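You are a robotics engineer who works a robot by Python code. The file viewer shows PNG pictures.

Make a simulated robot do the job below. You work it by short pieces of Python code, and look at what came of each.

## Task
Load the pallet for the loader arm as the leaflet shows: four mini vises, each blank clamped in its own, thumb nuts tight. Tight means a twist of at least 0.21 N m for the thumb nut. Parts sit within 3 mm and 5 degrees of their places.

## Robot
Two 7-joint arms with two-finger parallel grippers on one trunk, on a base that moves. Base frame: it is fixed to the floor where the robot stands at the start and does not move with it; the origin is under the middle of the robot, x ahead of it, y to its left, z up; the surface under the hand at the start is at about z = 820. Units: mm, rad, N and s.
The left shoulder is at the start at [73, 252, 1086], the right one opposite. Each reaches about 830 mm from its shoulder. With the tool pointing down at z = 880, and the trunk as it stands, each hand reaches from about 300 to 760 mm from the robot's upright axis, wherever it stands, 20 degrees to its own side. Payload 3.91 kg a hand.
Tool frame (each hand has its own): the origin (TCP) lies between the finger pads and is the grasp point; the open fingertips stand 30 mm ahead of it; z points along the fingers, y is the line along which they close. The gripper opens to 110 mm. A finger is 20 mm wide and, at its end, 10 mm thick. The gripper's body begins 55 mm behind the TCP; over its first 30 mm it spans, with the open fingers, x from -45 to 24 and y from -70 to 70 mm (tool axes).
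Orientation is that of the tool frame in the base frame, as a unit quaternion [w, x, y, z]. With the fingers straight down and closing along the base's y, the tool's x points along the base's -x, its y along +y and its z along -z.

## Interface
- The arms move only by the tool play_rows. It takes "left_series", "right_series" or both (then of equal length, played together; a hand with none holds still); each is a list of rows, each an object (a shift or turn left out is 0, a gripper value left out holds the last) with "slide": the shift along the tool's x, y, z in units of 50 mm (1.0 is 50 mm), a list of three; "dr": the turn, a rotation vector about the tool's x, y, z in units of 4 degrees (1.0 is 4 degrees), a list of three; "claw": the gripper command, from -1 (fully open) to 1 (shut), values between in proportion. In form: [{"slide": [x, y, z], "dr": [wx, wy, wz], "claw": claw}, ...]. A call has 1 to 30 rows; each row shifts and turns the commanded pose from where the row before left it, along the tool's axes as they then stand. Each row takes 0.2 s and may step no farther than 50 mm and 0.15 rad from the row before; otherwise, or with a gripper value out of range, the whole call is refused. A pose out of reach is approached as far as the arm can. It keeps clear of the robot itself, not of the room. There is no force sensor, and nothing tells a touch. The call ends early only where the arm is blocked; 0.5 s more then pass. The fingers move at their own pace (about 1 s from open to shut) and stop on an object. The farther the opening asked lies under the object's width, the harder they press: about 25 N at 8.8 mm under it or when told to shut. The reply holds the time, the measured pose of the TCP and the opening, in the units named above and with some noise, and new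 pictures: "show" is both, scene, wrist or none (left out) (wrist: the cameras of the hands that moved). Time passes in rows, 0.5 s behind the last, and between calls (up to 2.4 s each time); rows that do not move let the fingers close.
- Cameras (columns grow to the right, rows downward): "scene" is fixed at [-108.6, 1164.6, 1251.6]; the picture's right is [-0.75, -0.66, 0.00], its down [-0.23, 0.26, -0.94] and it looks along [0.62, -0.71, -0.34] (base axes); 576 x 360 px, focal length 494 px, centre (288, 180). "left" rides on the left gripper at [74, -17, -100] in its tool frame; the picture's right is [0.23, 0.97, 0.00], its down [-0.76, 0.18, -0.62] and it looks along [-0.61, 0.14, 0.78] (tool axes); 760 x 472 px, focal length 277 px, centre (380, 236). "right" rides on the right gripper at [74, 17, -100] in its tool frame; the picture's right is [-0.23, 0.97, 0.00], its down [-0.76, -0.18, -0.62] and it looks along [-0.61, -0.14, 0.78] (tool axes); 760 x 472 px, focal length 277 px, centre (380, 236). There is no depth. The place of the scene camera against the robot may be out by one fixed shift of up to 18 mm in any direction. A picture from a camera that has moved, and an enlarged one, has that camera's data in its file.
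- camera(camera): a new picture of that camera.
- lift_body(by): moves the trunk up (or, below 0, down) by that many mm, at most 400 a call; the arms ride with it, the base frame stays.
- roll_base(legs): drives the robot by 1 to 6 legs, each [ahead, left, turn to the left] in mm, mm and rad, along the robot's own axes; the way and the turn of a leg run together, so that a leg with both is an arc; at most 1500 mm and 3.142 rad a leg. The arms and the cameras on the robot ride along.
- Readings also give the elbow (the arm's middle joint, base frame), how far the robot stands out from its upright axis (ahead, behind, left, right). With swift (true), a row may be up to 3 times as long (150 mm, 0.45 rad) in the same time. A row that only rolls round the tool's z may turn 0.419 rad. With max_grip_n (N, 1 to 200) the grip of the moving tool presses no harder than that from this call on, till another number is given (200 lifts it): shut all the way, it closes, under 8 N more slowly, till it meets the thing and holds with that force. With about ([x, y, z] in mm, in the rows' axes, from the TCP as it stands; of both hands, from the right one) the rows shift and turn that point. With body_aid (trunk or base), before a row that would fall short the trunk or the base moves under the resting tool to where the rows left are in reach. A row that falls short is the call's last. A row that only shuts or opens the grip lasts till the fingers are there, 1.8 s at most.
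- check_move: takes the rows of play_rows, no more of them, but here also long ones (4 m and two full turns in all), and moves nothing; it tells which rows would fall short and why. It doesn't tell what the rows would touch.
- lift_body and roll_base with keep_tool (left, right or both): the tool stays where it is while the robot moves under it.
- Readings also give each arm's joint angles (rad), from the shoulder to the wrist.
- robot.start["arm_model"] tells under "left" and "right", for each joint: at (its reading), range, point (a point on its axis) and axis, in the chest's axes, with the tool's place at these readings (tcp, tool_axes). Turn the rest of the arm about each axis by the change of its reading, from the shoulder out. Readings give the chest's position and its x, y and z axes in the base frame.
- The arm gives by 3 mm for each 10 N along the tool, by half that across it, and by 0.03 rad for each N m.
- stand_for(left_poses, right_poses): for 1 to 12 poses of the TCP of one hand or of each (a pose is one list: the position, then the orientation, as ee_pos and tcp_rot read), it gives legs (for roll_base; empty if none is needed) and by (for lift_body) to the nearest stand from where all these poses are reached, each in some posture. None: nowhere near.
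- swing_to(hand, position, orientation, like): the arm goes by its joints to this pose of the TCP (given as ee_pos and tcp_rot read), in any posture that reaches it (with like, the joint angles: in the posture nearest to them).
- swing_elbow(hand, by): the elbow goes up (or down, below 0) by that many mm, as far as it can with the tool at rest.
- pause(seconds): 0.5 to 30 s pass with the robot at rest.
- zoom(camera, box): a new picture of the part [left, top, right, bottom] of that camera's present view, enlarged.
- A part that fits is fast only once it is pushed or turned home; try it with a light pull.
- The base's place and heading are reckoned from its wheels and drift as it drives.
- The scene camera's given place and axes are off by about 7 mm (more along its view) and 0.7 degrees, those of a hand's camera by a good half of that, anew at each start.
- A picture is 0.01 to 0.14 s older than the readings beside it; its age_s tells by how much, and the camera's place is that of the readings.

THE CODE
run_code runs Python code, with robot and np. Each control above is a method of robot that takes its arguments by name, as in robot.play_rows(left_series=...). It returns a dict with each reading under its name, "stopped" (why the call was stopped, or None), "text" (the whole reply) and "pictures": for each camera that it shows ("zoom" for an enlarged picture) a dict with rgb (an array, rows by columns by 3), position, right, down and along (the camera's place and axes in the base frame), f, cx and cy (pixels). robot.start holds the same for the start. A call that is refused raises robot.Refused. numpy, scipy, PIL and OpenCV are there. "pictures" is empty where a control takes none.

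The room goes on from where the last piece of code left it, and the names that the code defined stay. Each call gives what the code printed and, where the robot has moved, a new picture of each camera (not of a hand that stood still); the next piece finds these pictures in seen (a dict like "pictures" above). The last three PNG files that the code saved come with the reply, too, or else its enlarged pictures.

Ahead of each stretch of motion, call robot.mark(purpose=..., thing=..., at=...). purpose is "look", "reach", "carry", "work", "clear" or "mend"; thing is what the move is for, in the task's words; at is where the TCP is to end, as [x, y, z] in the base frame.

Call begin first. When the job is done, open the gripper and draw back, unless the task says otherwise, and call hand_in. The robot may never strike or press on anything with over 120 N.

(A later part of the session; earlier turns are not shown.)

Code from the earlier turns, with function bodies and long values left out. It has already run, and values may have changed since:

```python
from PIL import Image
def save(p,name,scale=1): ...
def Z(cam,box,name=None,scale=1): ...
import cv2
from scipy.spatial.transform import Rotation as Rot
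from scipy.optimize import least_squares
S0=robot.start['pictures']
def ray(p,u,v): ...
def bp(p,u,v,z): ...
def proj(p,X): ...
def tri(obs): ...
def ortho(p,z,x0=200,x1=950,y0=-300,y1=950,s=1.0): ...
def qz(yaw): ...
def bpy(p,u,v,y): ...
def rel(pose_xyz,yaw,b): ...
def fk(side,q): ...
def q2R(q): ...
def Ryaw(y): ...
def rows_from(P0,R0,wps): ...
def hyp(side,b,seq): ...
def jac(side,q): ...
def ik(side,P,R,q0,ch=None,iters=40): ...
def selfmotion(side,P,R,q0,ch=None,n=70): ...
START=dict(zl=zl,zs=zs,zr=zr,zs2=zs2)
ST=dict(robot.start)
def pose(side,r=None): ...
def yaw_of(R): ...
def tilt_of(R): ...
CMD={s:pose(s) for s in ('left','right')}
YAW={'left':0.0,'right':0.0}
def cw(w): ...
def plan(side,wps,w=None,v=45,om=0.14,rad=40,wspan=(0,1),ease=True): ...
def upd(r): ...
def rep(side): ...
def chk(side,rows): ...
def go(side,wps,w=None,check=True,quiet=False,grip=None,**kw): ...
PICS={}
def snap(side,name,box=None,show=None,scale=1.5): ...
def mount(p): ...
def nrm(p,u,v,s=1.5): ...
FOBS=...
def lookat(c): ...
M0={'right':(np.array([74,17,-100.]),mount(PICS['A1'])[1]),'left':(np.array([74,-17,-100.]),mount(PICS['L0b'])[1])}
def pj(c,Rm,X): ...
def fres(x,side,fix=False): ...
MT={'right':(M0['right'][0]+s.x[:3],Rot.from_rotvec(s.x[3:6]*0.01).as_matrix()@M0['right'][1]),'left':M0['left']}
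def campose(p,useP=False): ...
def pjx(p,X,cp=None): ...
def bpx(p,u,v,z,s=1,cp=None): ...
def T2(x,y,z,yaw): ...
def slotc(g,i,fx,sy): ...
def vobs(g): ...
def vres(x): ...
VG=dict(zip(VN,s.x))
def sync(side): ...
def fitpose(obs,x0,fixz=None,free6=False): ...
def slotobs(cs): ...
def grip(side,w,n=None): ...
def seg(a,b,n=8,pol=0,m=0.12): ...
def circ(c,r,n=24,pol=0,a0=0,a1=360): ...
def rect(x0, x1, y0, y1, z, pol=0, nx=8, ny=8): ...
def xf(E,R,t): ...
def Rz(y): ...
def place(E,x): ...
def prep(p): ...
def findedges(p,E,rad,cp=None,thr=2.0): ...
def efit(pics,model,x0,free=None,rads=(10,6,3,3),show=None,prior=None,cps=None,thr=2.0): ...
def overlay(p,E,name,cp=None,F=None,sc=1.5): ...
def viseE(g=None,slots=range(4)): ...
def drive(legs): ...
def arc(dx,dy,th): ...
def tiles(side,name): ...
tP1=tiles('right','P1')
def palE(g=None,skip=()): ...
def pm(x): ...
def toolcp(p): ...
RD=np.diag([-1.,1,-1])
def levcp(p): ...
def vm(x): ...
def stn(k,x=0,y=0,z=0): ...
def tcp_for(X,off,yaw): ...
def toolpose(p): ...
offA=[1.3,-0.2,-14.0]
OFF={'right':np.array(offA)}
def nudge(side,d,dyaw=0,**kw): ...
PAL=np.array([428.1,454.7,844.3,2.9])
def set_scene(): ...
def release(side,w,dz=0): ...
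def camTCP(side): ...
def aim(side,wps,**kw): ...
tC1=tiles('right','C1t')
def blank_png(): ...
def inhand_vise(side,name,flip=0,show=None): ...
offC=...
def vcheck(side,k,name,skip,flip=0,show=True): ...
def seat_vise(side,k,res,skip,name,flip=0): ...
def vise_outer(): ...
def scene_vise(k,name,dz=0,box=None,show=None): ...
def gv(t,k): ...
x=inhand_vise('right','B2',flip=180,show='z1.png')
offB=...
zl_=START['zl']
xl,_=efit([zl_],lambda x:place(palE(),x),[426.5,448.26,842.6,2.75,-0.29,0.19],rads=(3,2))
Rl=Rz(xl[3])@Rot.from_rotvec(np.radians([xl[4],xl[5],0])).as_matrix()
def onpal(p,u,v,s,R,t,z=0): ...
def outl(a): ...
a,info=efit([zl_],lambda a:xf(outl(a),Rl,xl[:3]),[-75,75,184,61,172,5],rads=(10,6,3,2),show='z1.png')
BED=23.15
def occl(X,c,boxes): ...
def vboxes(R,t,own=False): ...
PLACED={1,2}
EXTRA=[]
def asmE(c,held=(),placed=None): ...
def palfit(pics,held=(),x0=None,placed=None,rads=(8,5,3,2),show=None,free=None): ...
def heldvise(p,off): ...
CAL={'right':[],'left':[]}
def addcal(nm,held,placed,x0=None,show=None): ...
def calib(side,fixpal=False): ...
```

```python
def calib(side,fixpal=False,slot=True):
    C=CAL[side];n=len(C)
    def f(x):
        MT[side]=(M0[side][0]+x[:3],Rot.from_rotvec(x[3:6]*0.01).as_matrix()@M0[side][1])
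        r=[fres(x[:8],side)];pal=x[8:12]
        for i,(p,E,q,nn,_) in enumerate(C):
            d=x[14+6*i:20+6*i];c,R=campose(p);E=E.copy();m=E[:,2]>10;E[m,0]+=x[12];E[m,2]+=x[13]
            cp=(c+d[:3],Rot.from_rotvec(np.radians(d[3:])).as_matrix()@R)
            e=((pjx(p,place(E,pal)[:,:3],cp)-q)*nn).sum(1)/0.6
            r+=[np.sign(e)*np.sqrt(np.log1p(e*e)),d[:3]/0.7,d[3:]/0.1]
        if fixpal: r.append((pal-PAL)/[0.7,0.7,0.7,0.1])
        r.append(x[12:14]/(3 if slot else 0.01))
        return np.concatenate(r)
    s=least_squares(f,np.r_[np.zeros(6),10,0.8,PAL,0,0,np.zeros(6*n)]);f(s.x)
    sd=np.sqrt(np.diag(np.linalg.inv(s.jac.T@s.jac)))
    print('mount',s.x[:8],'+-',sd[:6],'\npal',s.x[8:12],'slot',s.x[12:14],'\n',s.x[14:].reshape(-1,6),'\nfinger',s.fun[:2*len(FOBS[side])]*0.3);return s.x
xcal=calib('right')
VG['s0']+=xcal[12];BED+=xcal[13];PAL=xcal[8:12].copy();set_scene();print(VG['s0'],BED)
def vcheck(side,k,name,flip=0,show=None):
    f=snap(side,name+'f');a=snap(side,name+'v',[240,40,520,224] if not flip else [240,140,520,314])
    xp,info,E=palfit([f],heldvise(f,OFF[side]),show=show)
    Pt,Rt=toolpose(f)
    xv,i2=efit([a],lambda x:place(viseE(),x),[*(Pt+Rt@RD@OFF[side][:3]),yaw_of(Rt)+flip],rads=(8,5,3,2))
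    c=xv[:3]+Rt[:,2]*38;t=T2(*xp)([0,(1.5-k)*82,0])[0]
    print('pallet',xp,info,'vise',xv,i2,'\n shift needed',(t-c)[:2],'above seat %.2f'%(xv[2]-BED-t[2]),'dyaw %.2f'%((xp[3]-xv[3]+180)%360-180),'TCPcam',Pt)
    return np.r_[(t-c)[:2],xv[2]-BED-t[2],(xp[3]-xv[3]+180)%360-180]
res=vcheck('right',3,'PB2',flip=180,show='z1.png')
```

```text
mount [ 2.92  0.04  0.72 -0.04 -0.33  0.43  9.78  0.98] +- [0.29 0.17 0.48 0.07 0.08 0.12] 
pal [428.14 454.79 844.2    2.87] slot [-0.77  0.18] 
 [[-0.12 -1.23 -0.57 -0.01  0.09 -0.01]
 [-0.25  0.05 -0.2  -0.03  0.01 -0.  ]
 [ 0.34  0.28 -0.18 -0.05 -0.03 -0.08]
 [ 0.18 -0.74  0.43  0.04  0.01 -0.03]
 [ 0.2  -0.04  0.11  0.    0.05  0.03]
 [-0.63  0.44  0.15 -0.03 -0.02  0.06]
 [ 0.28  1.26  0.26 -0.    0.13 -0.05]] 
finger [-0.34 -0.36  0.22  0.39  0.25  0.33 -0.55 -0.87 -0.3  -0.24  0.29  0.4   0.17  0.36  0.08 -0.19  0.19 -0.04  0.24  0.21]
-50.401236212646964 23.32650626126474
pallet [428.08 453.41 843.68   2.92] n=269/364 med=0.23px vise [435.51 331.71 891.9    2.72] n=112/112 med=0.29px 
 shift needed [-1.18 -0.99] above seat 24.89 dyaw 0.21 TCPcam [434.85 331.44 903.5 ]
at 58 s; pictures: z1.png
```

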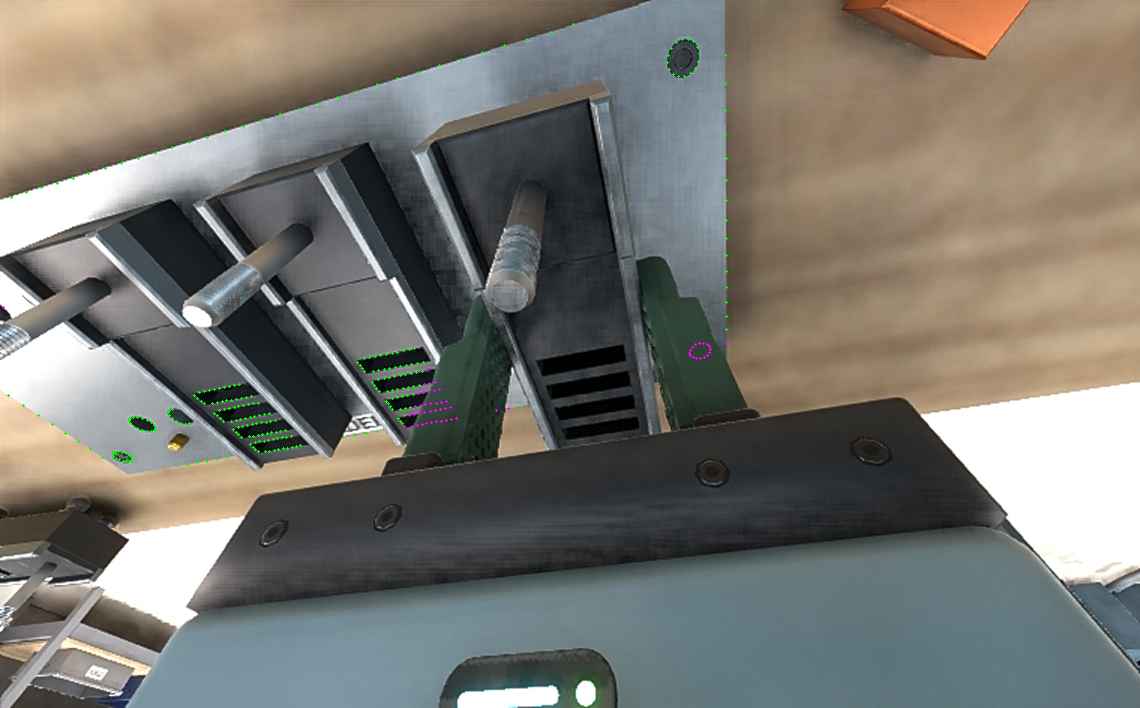

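```python
def scene_vise(k,name,dz=0,box=None,show=None):
    c=pjx(dict(S0['scene'],side='scene'),stn(k,-30,0,20))[0]
    f=snap('scene',name,box or [c[0]-48,c[1]-30,c[0]+48,c[1]+30])
    xv,info=efit([f],lambda x:place(place(viseE()[viseE()[:,1]<8],x),PAL),[0,(1.5-k)*82,23.3+dz,0],free=[0,2],rads=(8,5,3,2),show=show);print('scene',name,xv,info)
side='right'
robot.mark(purpose='work',thing='mini vise',at=[434,331,880])
P=CMD[side][0]+[res[0],res[1],0];y=YAW[side]+res[3]
go(side,[(P[0],P[1],P[2]-4,y),(P[0],P[1],P[2]-res[2]-1,y)],v=6,rad=2)
r=vcheck(side,3,'PB3',180);scene_vise(3,'PB3s',1)
nudge(side,[0,0,-9],v=4)
r=vcheck(side,3,'PB4',180);scene_vise(3,'PB4s',0)
if r[2]<0.8:
    nudge(side,[0,0,13],v=4)
    r=vcheck(side,3,'PB5',180);scene_vise(3,'PB5s',1.5,show='z1.png')
```

```text
right P [433.3 332.2 880.2] yaw -177.25 tilt [ 0.   -0.11] err [-1.22 -0.94  2.53] w 46.1 q [ 2.29  0.53 -1.81  2.13 -1.51  1.36  1.93] t 59.6
pallet [427.25 454.31 843.17   2.84] n=257/348 med=0.34px vise [433.21 331.62 866.64   2.64] n=112/112 med=0.28px 
 shift needed [ 0.09 -0.02] above seat 0.14 dyaw 0.20 TCPcam [432.49 331.34 878.08]
scene PB3s [   0.9  -123.     23.43    0.  ] n=80/80 med=0.46px
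right P [433.2 332.2 880.1] yaw -177.25 tilt [0.11 0.  ] err [-1.32 -0.94 11.43] w 46.1 q [ 2.29  0.53 -1.81  2.13 -1.52  1.36  1.93] t 60.5
pallet [427.22 454.28 843.03   2.82] n=258/348 med=0.33px vise [433.15 331.65 866.61   2.7 ] n=112/112 med=0.26px 
 shift needed [ 0.06 -0.12] above seat 0.26 dyaw 0.13 TCPcam [432.4  331.33 878.01]
scene PB4s [   0.84 -123.     23.36    0.  ] n=80/80 med=0.49px
right P [433.6 331.3 881.8] yaw -177.25 tilt [ 0.   -0.11] err [-0.92 -1.84  0.13] w 46.0 q [ 2.3   0.53 -1.81  2.13 -1.51  1.37  1.93] t 61.8
pallet [428.85 455.41 844.15   2.91] n=260/351 med=0.29px vise [435.38 332.68 871.28   2.77] n=112/112 med=0.30px 
 shift needed [-0.3  -0.01] above seat 3.80 dyaw 0.14 TCPcam [434.54 332.36 882.43]
scene PB5s [   1.23 -123.     27.11    0.  ] n=80/80 med=0.49px
at 62 s; pictures: scene, right, z1.png
```

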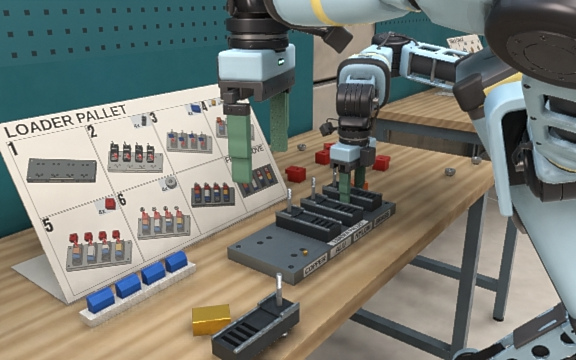

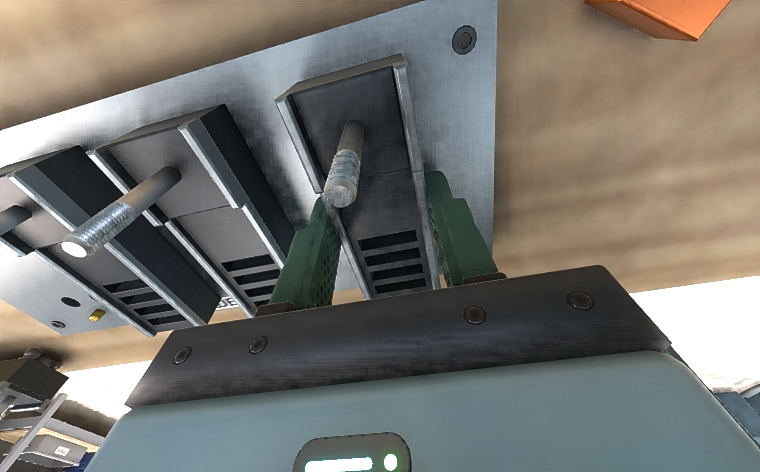

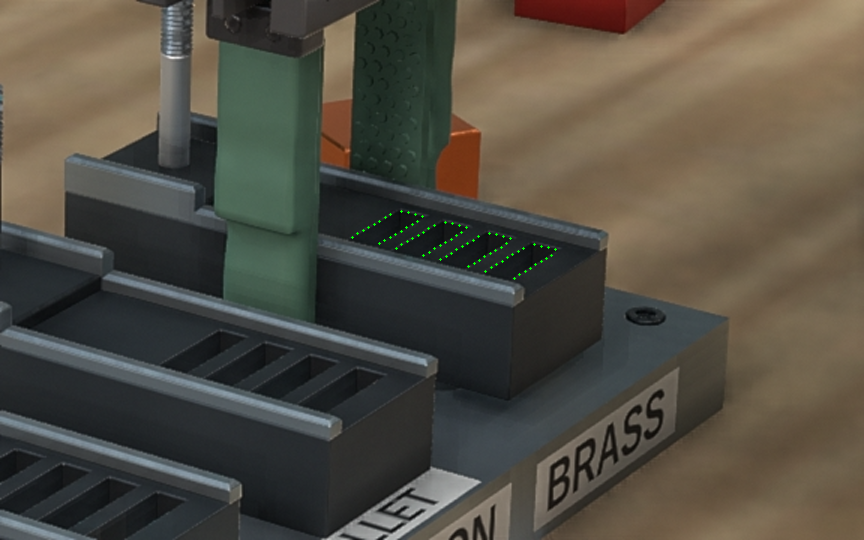

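```python
robot.mark(purpose='work',thing='mini vise',at=[434,331,880])
nudge('right',[0,0,-7.5],v=4)
scene_vise(3,'PB6s',0)
robot.mark(purpose='clear',thing='mini vise',at=[434,331,880])
release('right',62,3)
PLACED={1,2,3}
def orthoc(pics,z,cx,cy,half=(120,190),s=3,name='z1.png',grid=20):
    xs_=cx+half[0]-(np.arange(int(2*half[0]*s))+.5)/s;ys_=cy+half[1]-(np.arange(int(2*half[1]*s))+.5)/s
    X,Y=np.meshgrid(xs_,ys_,indexing='ij');P=np.stack([X.ravel(),Y.ravel(),np.full(X.size,z)],1)
    out=np.zeros(X.shape+(3,),np.uint8)
    for p in pics:
        uv=(pjx(p,P)-0.5).astype(np.float32).reshape(X.shape+(2,));h,w=p['rgb'].shape[:2]
        m=(uv[...,0]>1)&(uv[...,0]<w-2)&(uv[...,1]>1)&(uv[...,1]<h-2)
        out[m]=cv2.remap(p['rgb'].astype(np.uint8),uv[...,0],uv[...,1],cv2.INTER_CUBIC)[m]
    if grid:
        for gx in np.arange(np.ceil((cx-half[0])/grid)*grid,cx+half[0],grid):
            r=int((cx+half[0]-gx)*s);cv2.putText(out,'%d'%gx,(2,r+4),0,0.4,(255,255,0),1)
            for gy in np.arange(np.ceil((cy-half[1])/grid)*grid,cy+half[1],grid):
                c=int((cy+half[1]-gy)*s);cv2.circle(out,(c,r),1,(255,255,0),-1)
        for gy in np.arange(np.ceil((cy-half[1])/grid)*grid,cy+half[1],grid): cv2.putText(out,'%d'%gy,(int((cy+half[1]-gy)*s)-12,12),0,0.4,(255,255,0),1)
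    Image.fromarray(out).save(name)
orthoc(tC1,842,660,20,(140,160),3,'z1.png')
orthoc(tP1,842,530,140,(100,160),3,'z2.png')
```

```text
right P [434.7 331.1 877.9] yaw -177.25 tilt [0. 0.] err [ 0.18 -2.04  3.73] w 46.2 q [ 2.29  0.53 -1.81  2.13 -1.52  1.36  1.93] t 62.4
scene PB6s [   0.66 -123.     23.4     0.  ] n=80/80 med=0.45px
right P [434.7 331.3 878.1] yaw -177.25 tilt [0.11 0.  ] err [ 0.18 -1.84  0.93] w 62.1 q [ 2.29  0.53 -1.81  2.13 -1.52  1.36  1.93] t 63.2
at 63 s; pictures: scene, right, z1.png, z2.png
```

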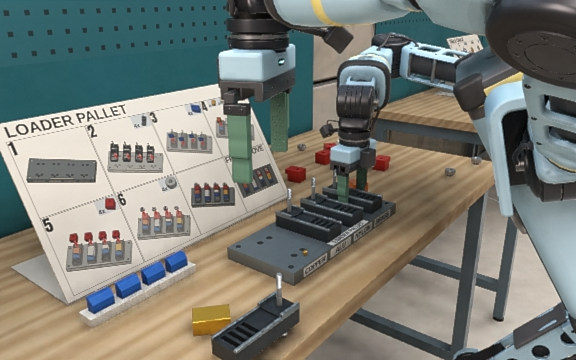

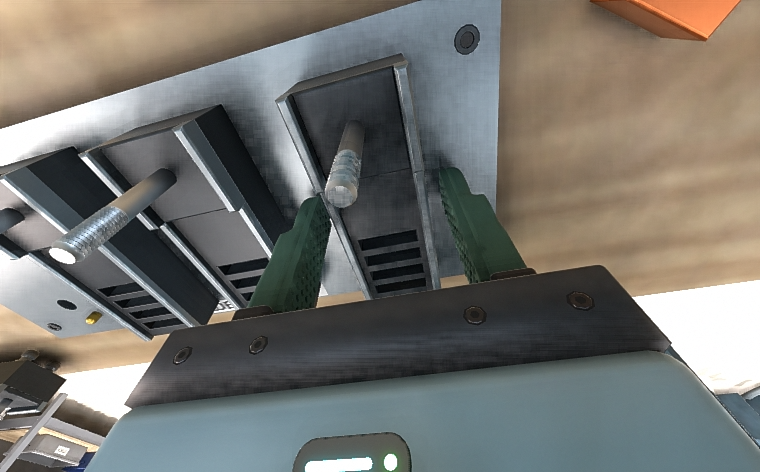

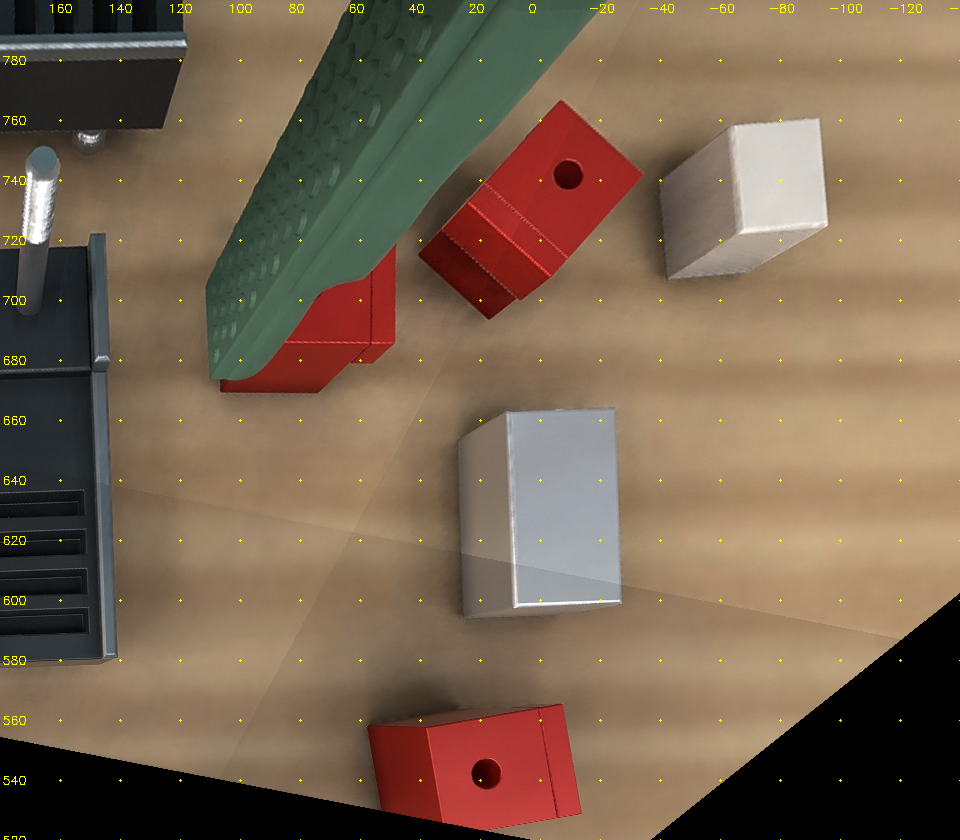

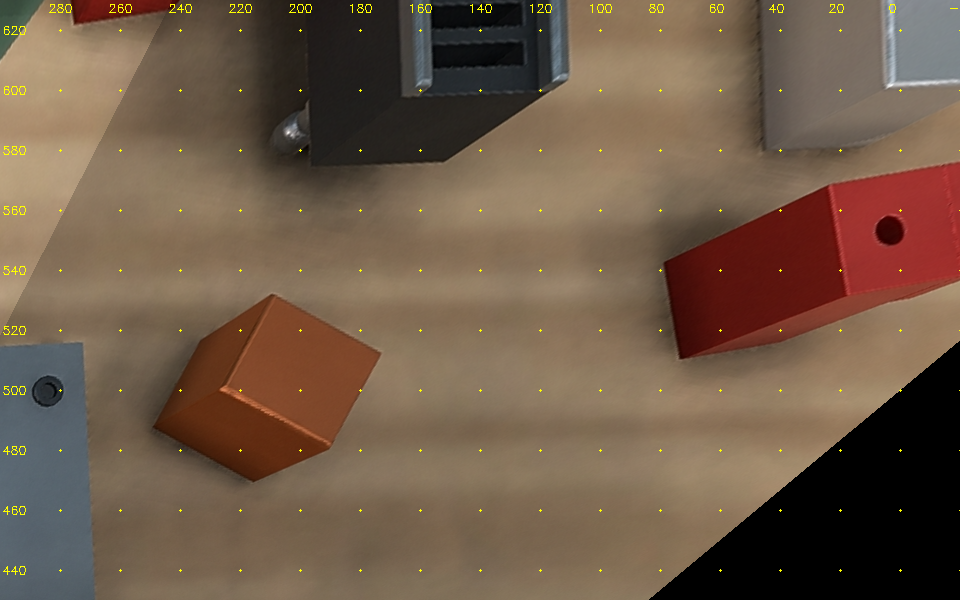

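```python
robot.mark(purpose='clear',thing='mini vise',at=[631,-8,935])
y0=YAW['right']
aim('right',[(434,331,965,y0),(600,45,965,-178),(631,-8,935,-178)],w=54,rad=[30,40])
def chest(): return (np.array(ST['chest position'],float),Rot.from_matrix(np.array(ST['chest axes'],float).T).as_matrix())
# left camera: finger calibration and vise D
snap('left','LFa',[180,135,320,255],'z1.png');snap('left','LFb',[440,185,600,315],'z2.png')
p=PICS['L1_10'];xd,info=efit([p],lambda x:place(viseE(),x),[281.4,784,859.5,-89.3],rads=(14,8,4,2),show='z3.png');print(xd,info)
```

```text
right P [630.2  -9.4 934.3] yaw -177.71 tilt [0. 0.] err [-2.64 -1.73  0.59] w 53.9 q [ 2.37  1.41 -1.74  1.81 -1.51  1.64  0.76] t 66.2
[279.37 782.13 857.43 -89.21] n=105/112 med=0.14px
at 66 s; pictures: scene, right, z1.png, z2.png, z3.png
```

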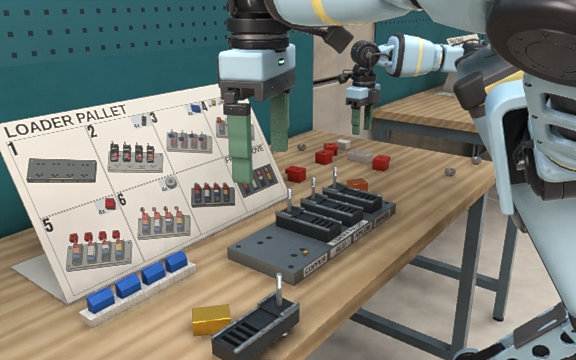

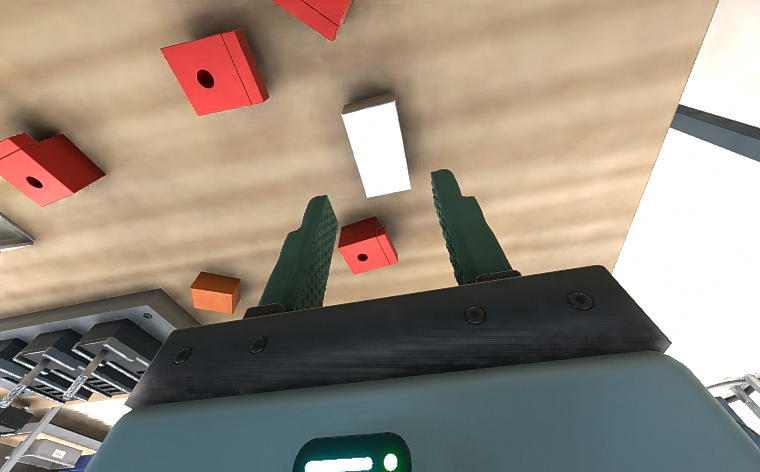

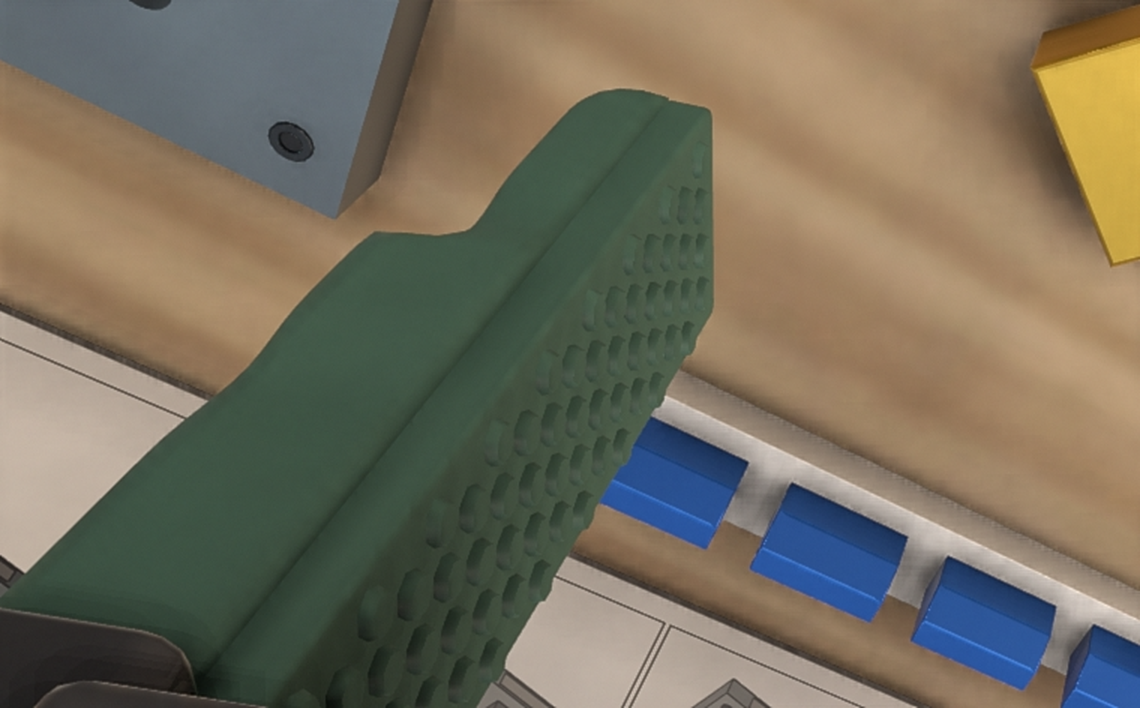

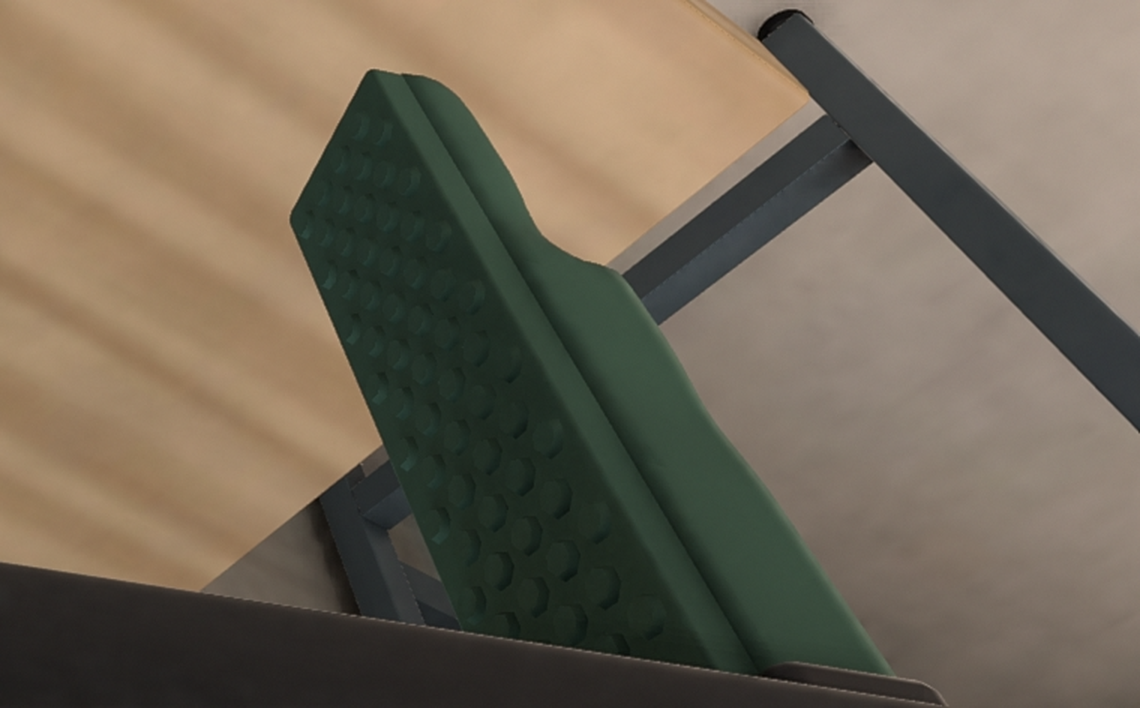

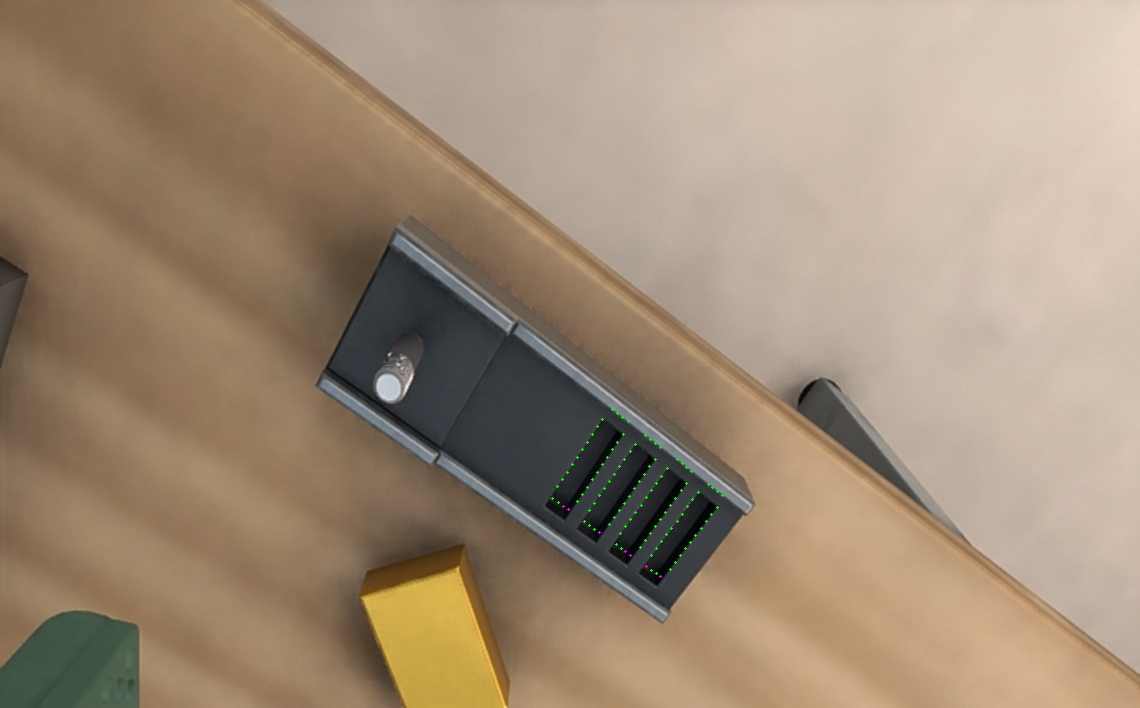

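```python
FOBS['left']=[(nrm(PICS['LFa'],711,110),1,-1,109.8),(nrm(PICS['LFa'],713,311),-1,-1,109.8),(nrm(PICS['LFb'],372,69),1,1,109.8),(nrm(PICS['LFb'],290,218),-1,1,109.8)]
s=least_squares(fres,np.r_[np.zeros(6),10,0.8],args=('left',));print(s.x,s.fun[:8]*0.3)
snap('left','L2f');addcal('L2f',(),(1,2,3),show='z2.png');addcal('L1f',(),());addcal('L1_00',(),())
xcl=calib('left',fixpal=True,slot=False)
def mfit(pics,model,x0,d=(4,4,0,0),**kw):
    best=None
    import itertools
    for dd in itertools.product(*[([0] if not v else [-v,0,v]) for v in d]):
        xx=np.array(x0,float);xx[:len(dd)]+=dd
        try: x,info=efit(pics,model,xx,**{k:v for k,v in kw.items() if k!='show'})
        except Exception as e: continue
        sc=0
        for p,cp in zip(pics,kw.get('cps') or [None]*len(pics)):
            E=model(x);q,n,ok=findedges(p,E,3,cp);e=np.abs(((pjx(p,E[:,:3],cp)-q)*n).sum(1));sc+=(ok*np.exp(-e*e)).sum()
        if best is None or sc>best[0]: best=(sc,x,info)
    if kw.get('show'): overlay(pics[0],model(best[1]),kw['show'],(kw.get('cps') or [None])[0])
    return best[1],best[2]+' score %.0f'%best[0]
p=snap('left','D0',[300,40,460,170]);xd,info=mfit([p],lambda x:place(viseE(),x),[283,784,859.5,-89.3],rads=(8,4,2),show='z1.png');print(xd,info)
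ch=chest()
s=selfmotion('left',[xd[0],xd[1],960],Ryaw(xd[3]),[2.2,1.1,1.6,2.1,1.6,-1.6,-1.4],ch,n=25)
for q,el in s[::3]: print(q,el)
s=selfmotion('left',[xd[0],xd[1],960],Ryaw(xd[3]),ST['left_joint angles'],ch,n=30)
for q,el in s[::4]: print('  ',q,el)
```

```text
[-0.85 -0.25 -1.24 -0.27 -0.13  0.33  9.61  0.75] [ 0.02 -0.03 -0.01 -0.06 -0.16 -0.06  0.16  0.17]
L2f [427.69 453.1  845.49   2.73  -0.28   0.43] n=223/490 med=0.24px
L1f [427.82 453.8  845.06   2.84  -0.23   0.14] n=223/432 med=0.26px
L1_00 [427.99 453.57 844.93   2.85  -0.25   0.11] n=228/432 med=0.27px
mount [-0.77 -0.45 -0.65 -0.38 -0.37  0.21  9.59  0.59] +- [0.46 0.32 0.76 0.13 0.13 0.13] 
pal [428.84 454.72 844.55   2.75] slot [0. 0.] 
 [[-0.48  0.22 -0.16  0.04 -0.01  0.02]
 [-0.07 -0.15 -0.12 -0.02  0.01  0.02]
 [-0.15 -0.01 -0.08 -0.02  0.02  0.02]] 
finger [ 0.02 -0.06 -0.02 -0.08 -0.15  0.02  0.1   0.22]
[284.43 783.09 858.45 -89.27] n=112/112 med=0.13px score 108
   [ 0.19  2.49  0.03  2.03  2.31 -0.91 -1.58] [  30.67  755.72 1323.6 ]
   [ 0.16  2.29  0.19  2.03  2.11 -1.08 -1.43] [   5.59  793.87 1281.95]
   [ 0.06  2.11  0.41  2.03  1.96 -1.26 -1.33] [ -10.24  823.84 1232.38]
   [-0.11  1.97  0.68  2.03  1.85 -1.42 -1.27] [ -16.23  841.63 1188.13]
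   [-0.34  1.9   0.97  2.03  1.78 -1.53 -1.24] [ -16.73  850.58 1154.92]
   [-0.59  1.86  1.26  2.03  1.73 -1.62 -1.23] [ -14.99  855.15 1129.3 ]
   [-0.84  1.85  1.56  2.03  1.69 -1.7  -1.21] [ -12.04  857.52 1107.08]
   [-1.1   1.86  1.85  2.03  1.65 -1.78 -1.21] [  -7.8   858.4  1085.13]
at 66 s; pictures: z2.png, z1.png
```

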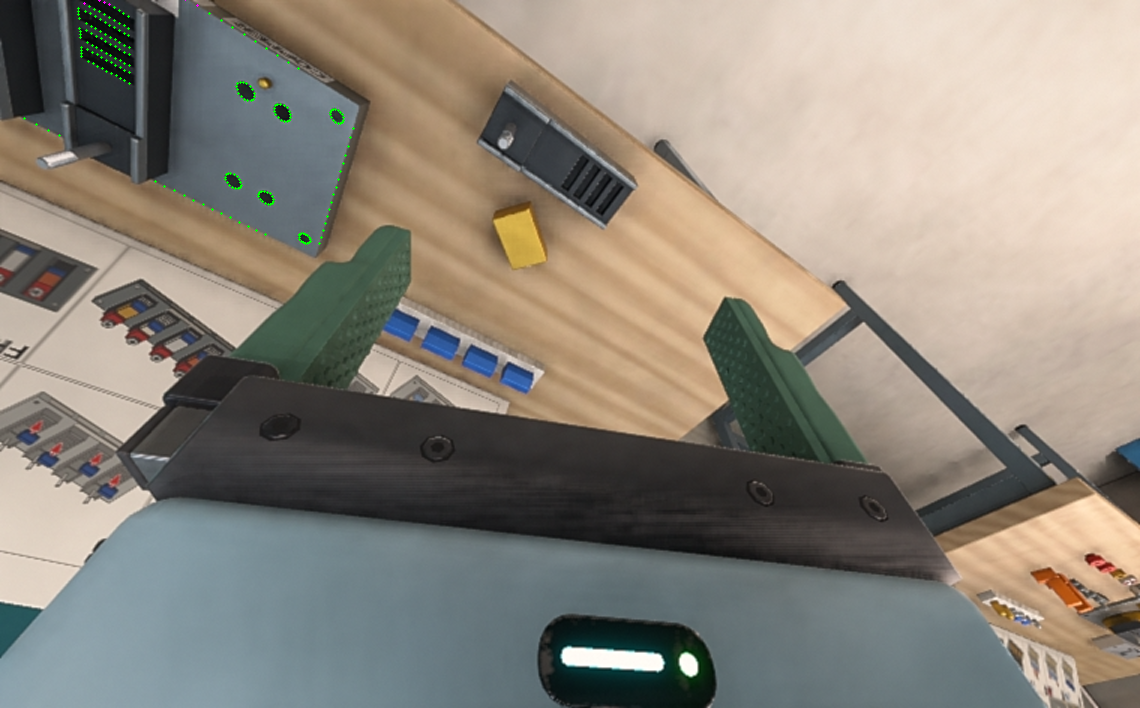

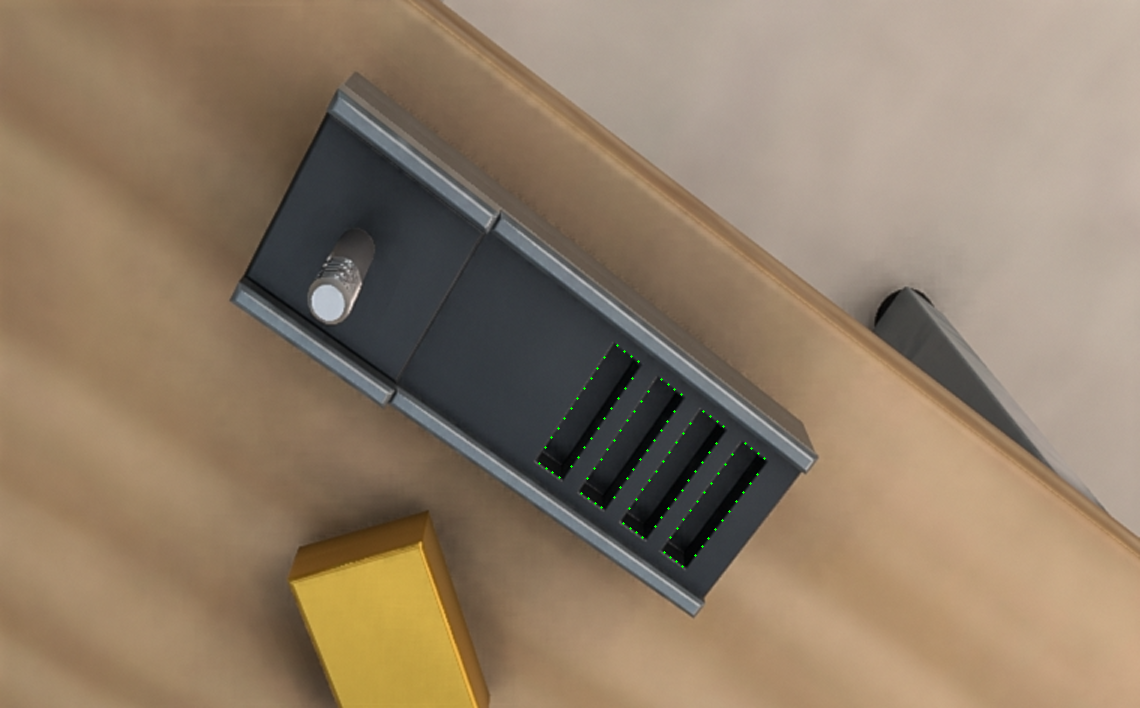

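```python
p=PICS['D0']
print('brass',[bpx(p,u,v,842,1.5) for u,v in [(424,542),(292,584)]],bpx(p,428,513,819,1.5),bpx(p,298,548,819,1.5))
qa=np.array(ST['left_joint angles'])
qb,e,el=ik('left',[xd[0],xd[1],965],Ryaw(xd[3]),[2.3,1.29,-1.58,2.03,1.69,-1.7,-1.21],ch);print(qb,e,el)
for t in np.linspace(0,1,9):
    P,R,pts=fk('left',qa+(qb-qa)*t);print(ch[1]@P+ch[0],ch[1]@R[:,2],ch[1]@pts[3]+ch[0])
for P,y in [([421,577,880],3),([385,331,895],-87),([400,331,960],-87),([503,870,865],-87),([503,870,950],-87),([365,785,856],50),([430,331,895],3)]:
    q,e,el=ik('left',P,Ryaw(y),qb,ch);print(P,q,e,el)
blank_png()
```

```text
brass [array([336.03, 785.22, 842.  ]), array([364.49, 763.87, 842.  ])] [336.92 785.05 819.  ] [364.7  762.12 819.  ]
[ 2.31  1.29 -1.58  2.02  1.7  -1.71 -1.21] 1.6728429622426336e-08 [ -11.44  857.48 1108.09]
[ 268.43  781.22 1112.84] [ 0.  0. -1.] [ -37.55  801.97 1266.75]
[ 223.9   825.47 1101.81] [ 0.04 -0.01 -1.  ] [ -87.37  805.52 1242.78]
[ 191.27  851.41 1075.82] [ 0.07 -0.05 -1.  ] [-121.4  810.8 1206.9]
[ 177.55  860.49 1041.42] [ 0.1  -0.11 -0.99] [-136.69  818.38 1166.02]
[ 183.57  855.44 1007.22] [ 0.11 -0.16 -0.98] [-133.07  828.01 1127.64]
[204.64 840.01 980.37] [ 0.1  -0.19 -0.98] [-113.17  838.59 1098.69]
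[233.15 818.94 964.48] [ 0.07 -0.18 -0.98] [ -81.92  848.41 1084.38]
[261.56 797.94 959.82] [ 0.04 -0.12 -0.99] [ -45.72  855.4  1087.5 ]
[284.43 783.09 965.  ] [ 0.  0. -1.] [ -11.44  857.48 1108.09]
[421, 577, 880] [ 2.17  0.62 -1.69  1.89  1.59 -1.48  0.92] 2.7321857098077014e-06 [ 200.37  791.06 1097.55]
[385, 331, 895] [ 2.2   0.02 -1.64  1.86  1.64 -1.48 -0.08] 8.173901486520466e-06 [ 315.18  630.42 1111.79]
[400, 331, 960] [ 2.32  0.01 -1.57  1.78  1.78 -1.53 -0.15] 5.914756494151287e-06 [ 309.87  626.12 1154.98]
[503, 870, 865] [ 2.09  0.59 -1.65  0.82  1.62 -1.5  -1.7 ] 6.087896657371103e-06 [ 206.62  786.44 1076.66]
[503, 870, 950] [ 2.22  0.59 -1.62  0.8   1.63 -1.65 -1.7 ] 8.328608507380988e-06 [ 207.54  783.99 1115.45]
[365, 785, 856] [ 2.12  1.06 -1.71  1.78  1.55 -1.45  1.19] 2.723313089499087e-06 [  66.01  851.8  1083.5 ]
[430, 331, 895] [ 2.21 -0.02 -1.67  1.68  1.67 -1.46  1.35] 6.276433829802228e-08 [ 318.85  617.17 1116.9 ]
at 66 s; pictures: z1.png
```

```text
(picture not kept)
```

```python
robot.mark(purpose='reach',thing='mini vise',at=[284.4,783,965])
r=robot.swing_to(hand='left',position=[284.4,783.1,965.],orientation=[float(v) for v in qz(xd[3])],like=[float(v) for v in qb]);upd(r);print(r['stopped'])
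CMD['left']=(np.array([284.4,783.1,965.]),Ryaw(xd[3]));YAW['left']=xd[3];rep('left');rep('right')
p=snap('left','D1',[220,0,540,240]);xd,info=mfit([p],lambda x:place(viseE(),x),xd,rads=(8,4,2),show='z1.png');print(xd,info,camTCP('left')[0])
```

```text
None
left P [285.7 783.  965.2] yaw -89.27 tilt [-0.16 -0.  ] err [ 1.3 -0.1  0.2] w 109.8 q [ 2.29  1.29 -1.57  2.02  1.7  -1.71 -1.22] t 71.2
right P [630.2  -9.1 934.3] yaw -177.71 tilt [0. 0.] err [-2.64 -1.43  0.59] w 53.9 q [ 2.47  1.41 -1.86  1.81 -1.5   1.62  0.76] t 71.2
[282.86 781.42 858.34 -89.28] n=112/112 med=0.12px score 106 [284.44 782.2  965.38]
at 71 s; pictures: scene, left, z1.png
```

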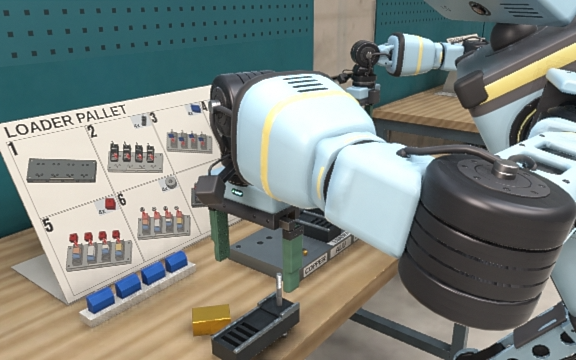

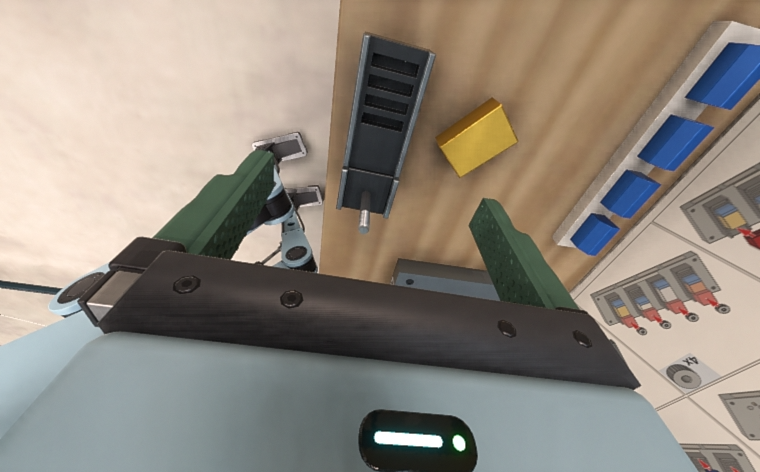

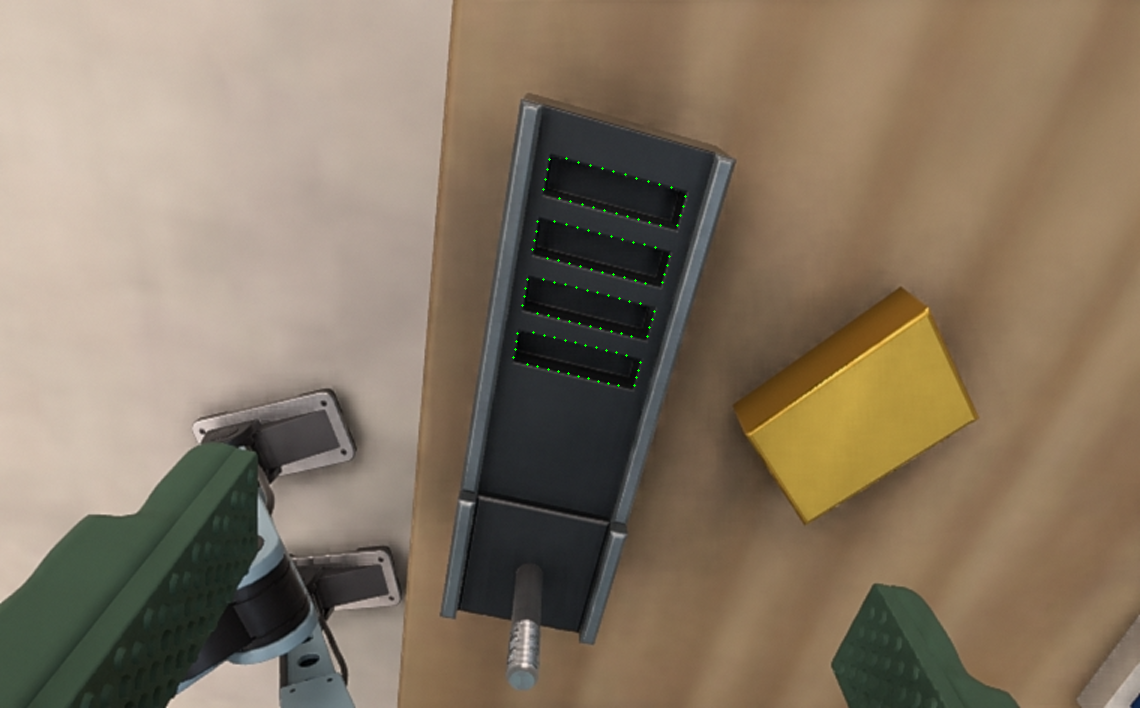

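```python
tD1=tiles('left','D1t')
robot.mark(purpose='reach',thing='mini vise',at=[283,781.5,871])
aim('left',[(282.9,781.4,871,-89.3)],w=62,wspan=(0,0.2),v=20)
x=inhand_vise('left','D2',show='z1.png');snap('left','D2b',[240,130,500,300],'z3.png')
if abs(x[1])<4 and abs(x[0])<4:
    grip('left',0)
    offD=inhand_vise('left','D3')
    yw=PAL[3]-offD[3];T=tcp_for(stn(0,z=48),offD[:3],yw)
    robot.mark(purpose='carry',thing='mini vise',at=[float(T[0]),float(T[1]),882])
    OFF['left']=offD
    ok=aim('left',[(285,779,945,-89.3),(T[0]-5,T[1]+10,945,yw-2),(*T,yw)],rad=[35,20])
    if ok: res=vcheck('left',0,'PD1',show='z1.png')
```

```text
left P [282.6 782.4 869. ] yaw -89.27 tilt [-0.24 -0.08] err [-0.26  0.1  -1.62] w 63.0 q [ 2.09  1.31 -1.64  2.04  1.53 -1.5  -1.22] t 73.1
in hand [ -0.06   0.29 -12.1    0.05] n=112/112 med=0.28px
left P [282.6 782.4 869.2] yaw -89.27 tilt [-0.16 -0.16] err [-0.26  0.1  -1.42] w 45.9 q [ 2.09  1.31 -1.64  2.04  1.53 -1.5  -1.22] t 74.1
in hand [ -0.01   0.1  -12.36   0.05] n=112/112 med=0.20px
left P [424.1 579.5 901.7] yaw 2.41 tilt [-0.23 -0.12] err [ 1.19  1.81 -1.57] w 45.9 q [ 2.24  0.62 -1.69  1.88  1.66 -1.5   0.9 ] t 77.7
pallet [429.8  453.56 844.19   2.78] n=179/401 med=0.19px vise [424.72 578.24 890.46   2.38] n=112/112 med=0.18px 
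 shift needed [-0.8  -1.82] above seat 22.95 dyaw 0.40 TCPcam [424.46 577.97 903.2 ]
at 78 s; pictures: scene, left, z3.png, z1.png
```

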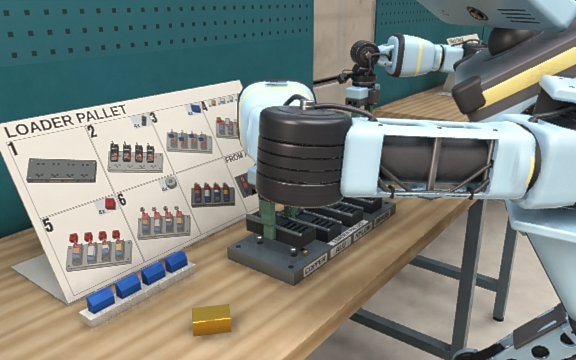

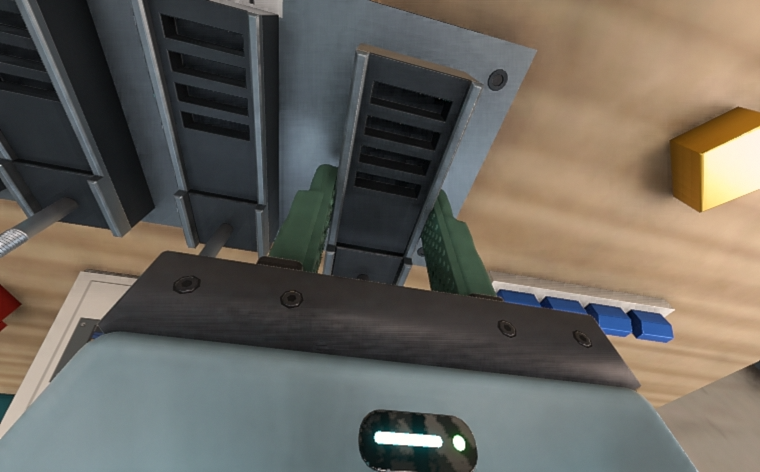

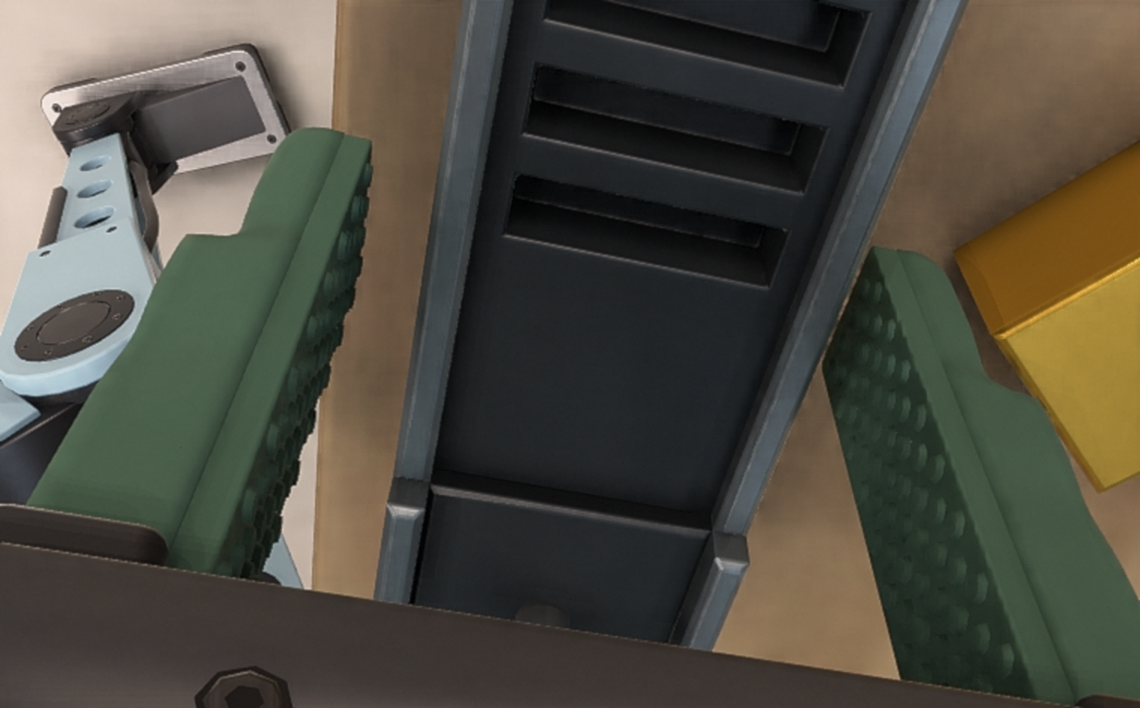

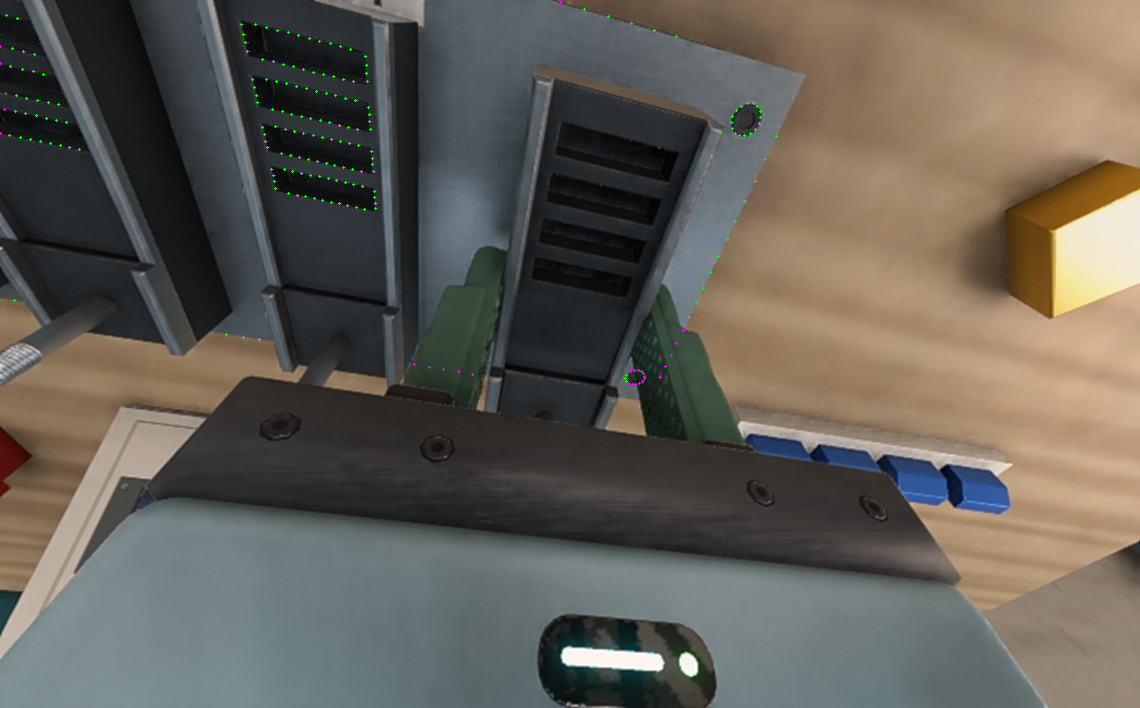

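```python
side='left'
snap('scene','PD1s',[230,215,326,275],'z2.png',2)
robot.mark(purpose='work',thing='mini vise',at=[423,577,880])
P=CMD[side][0]+[res[0],res[1],0];y=YAW[side]+res[3]
ok=go(side,[(P[0],P[1],P[2]-3,y),(P[0],P[1],P[2]-res[2]-2,y)],v=5,rad=2)
r=vcheck(side,0,'PD3');scene_vise(0,'PD3s',1)
if ok and r[2]<1.5:
    nudge(side,[0,0,-8],v=4)
    r=vcheck(side,0,'PD4');scene_vise(0,'PD4s',0)
    nudge(side,[0,0,12.5],v=4)
    r=vcheck(side,0,'PD5');scene_vise(0,'PD5s',1.5,show='z1.png')
```

```text
left P [423.  576.7 877.6] yaw 3.09 tilt [0.22 0.35] err [ 0.89  0.83 -0.73] w 46.2 q [ 2.2   0.61 -1.71  1.89  1.6  -1.47  0.92] t 79.4
pallet [429.02 454.93 844.1    2.75] n=149/383 med=0.21px vise [423.42 577.78 867.1    3.04] n=112/112 med=0.14px 
 shift needed [-0.4  -0.26] above seat -0.32 dyaw -0.29 TCPcam [423.15 577.47 879.75]
scene PD3s [  0.29 123.    23.63   0.  ] n=80/80 med=0.54px
left P [423.  576.9 877.5] yaw 3.09 tilt [ 0.35 -0.11] err [0.89 1.03 7.17] w 46.2 q [ 2.19  0.61 -1.71  1.88  1.6  -1.46  0.92] t 80.4
pallet [429.49 451.9  843.01   2.82] n=151/382 med=0.17px vise [423.73 575.04 865.78   3.16] n=112/112 med=0.18px 
 shift needed [-0.43 -0.25] above seat -0.56 dyaw -0.34 TCPcam [423.43 574.77 878.46]
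scene PD4s [  0.32 123.    23.52   0.  ] n=80/80 med=0.54px
left P [423.4 577.2 880.5] yaw 3.21 tilt [0.22 0.24] err [ 1.29  1.33 -2.33] w 45.8 q [ 2.2   0.61 -1.7   1.89  1.6  -1.47  0.93] t 81.7
pallet [429.47 454.04 844.44   2.75] n=152/390 med=0.17px vise [423.87 577.04 868.8    3.05] n=112/112 med=0.15px 
 shift needed [-0.4  -0.31] above seat 1.03 dyaw -0.30 TCPcam [423.59 576.74 881.46]
scene PD5s [  0.31 123.    25.16   0.  ] n=80/80 med=0.55px
at 82 s; pictures: scene, left, z2.png, z1.png
```

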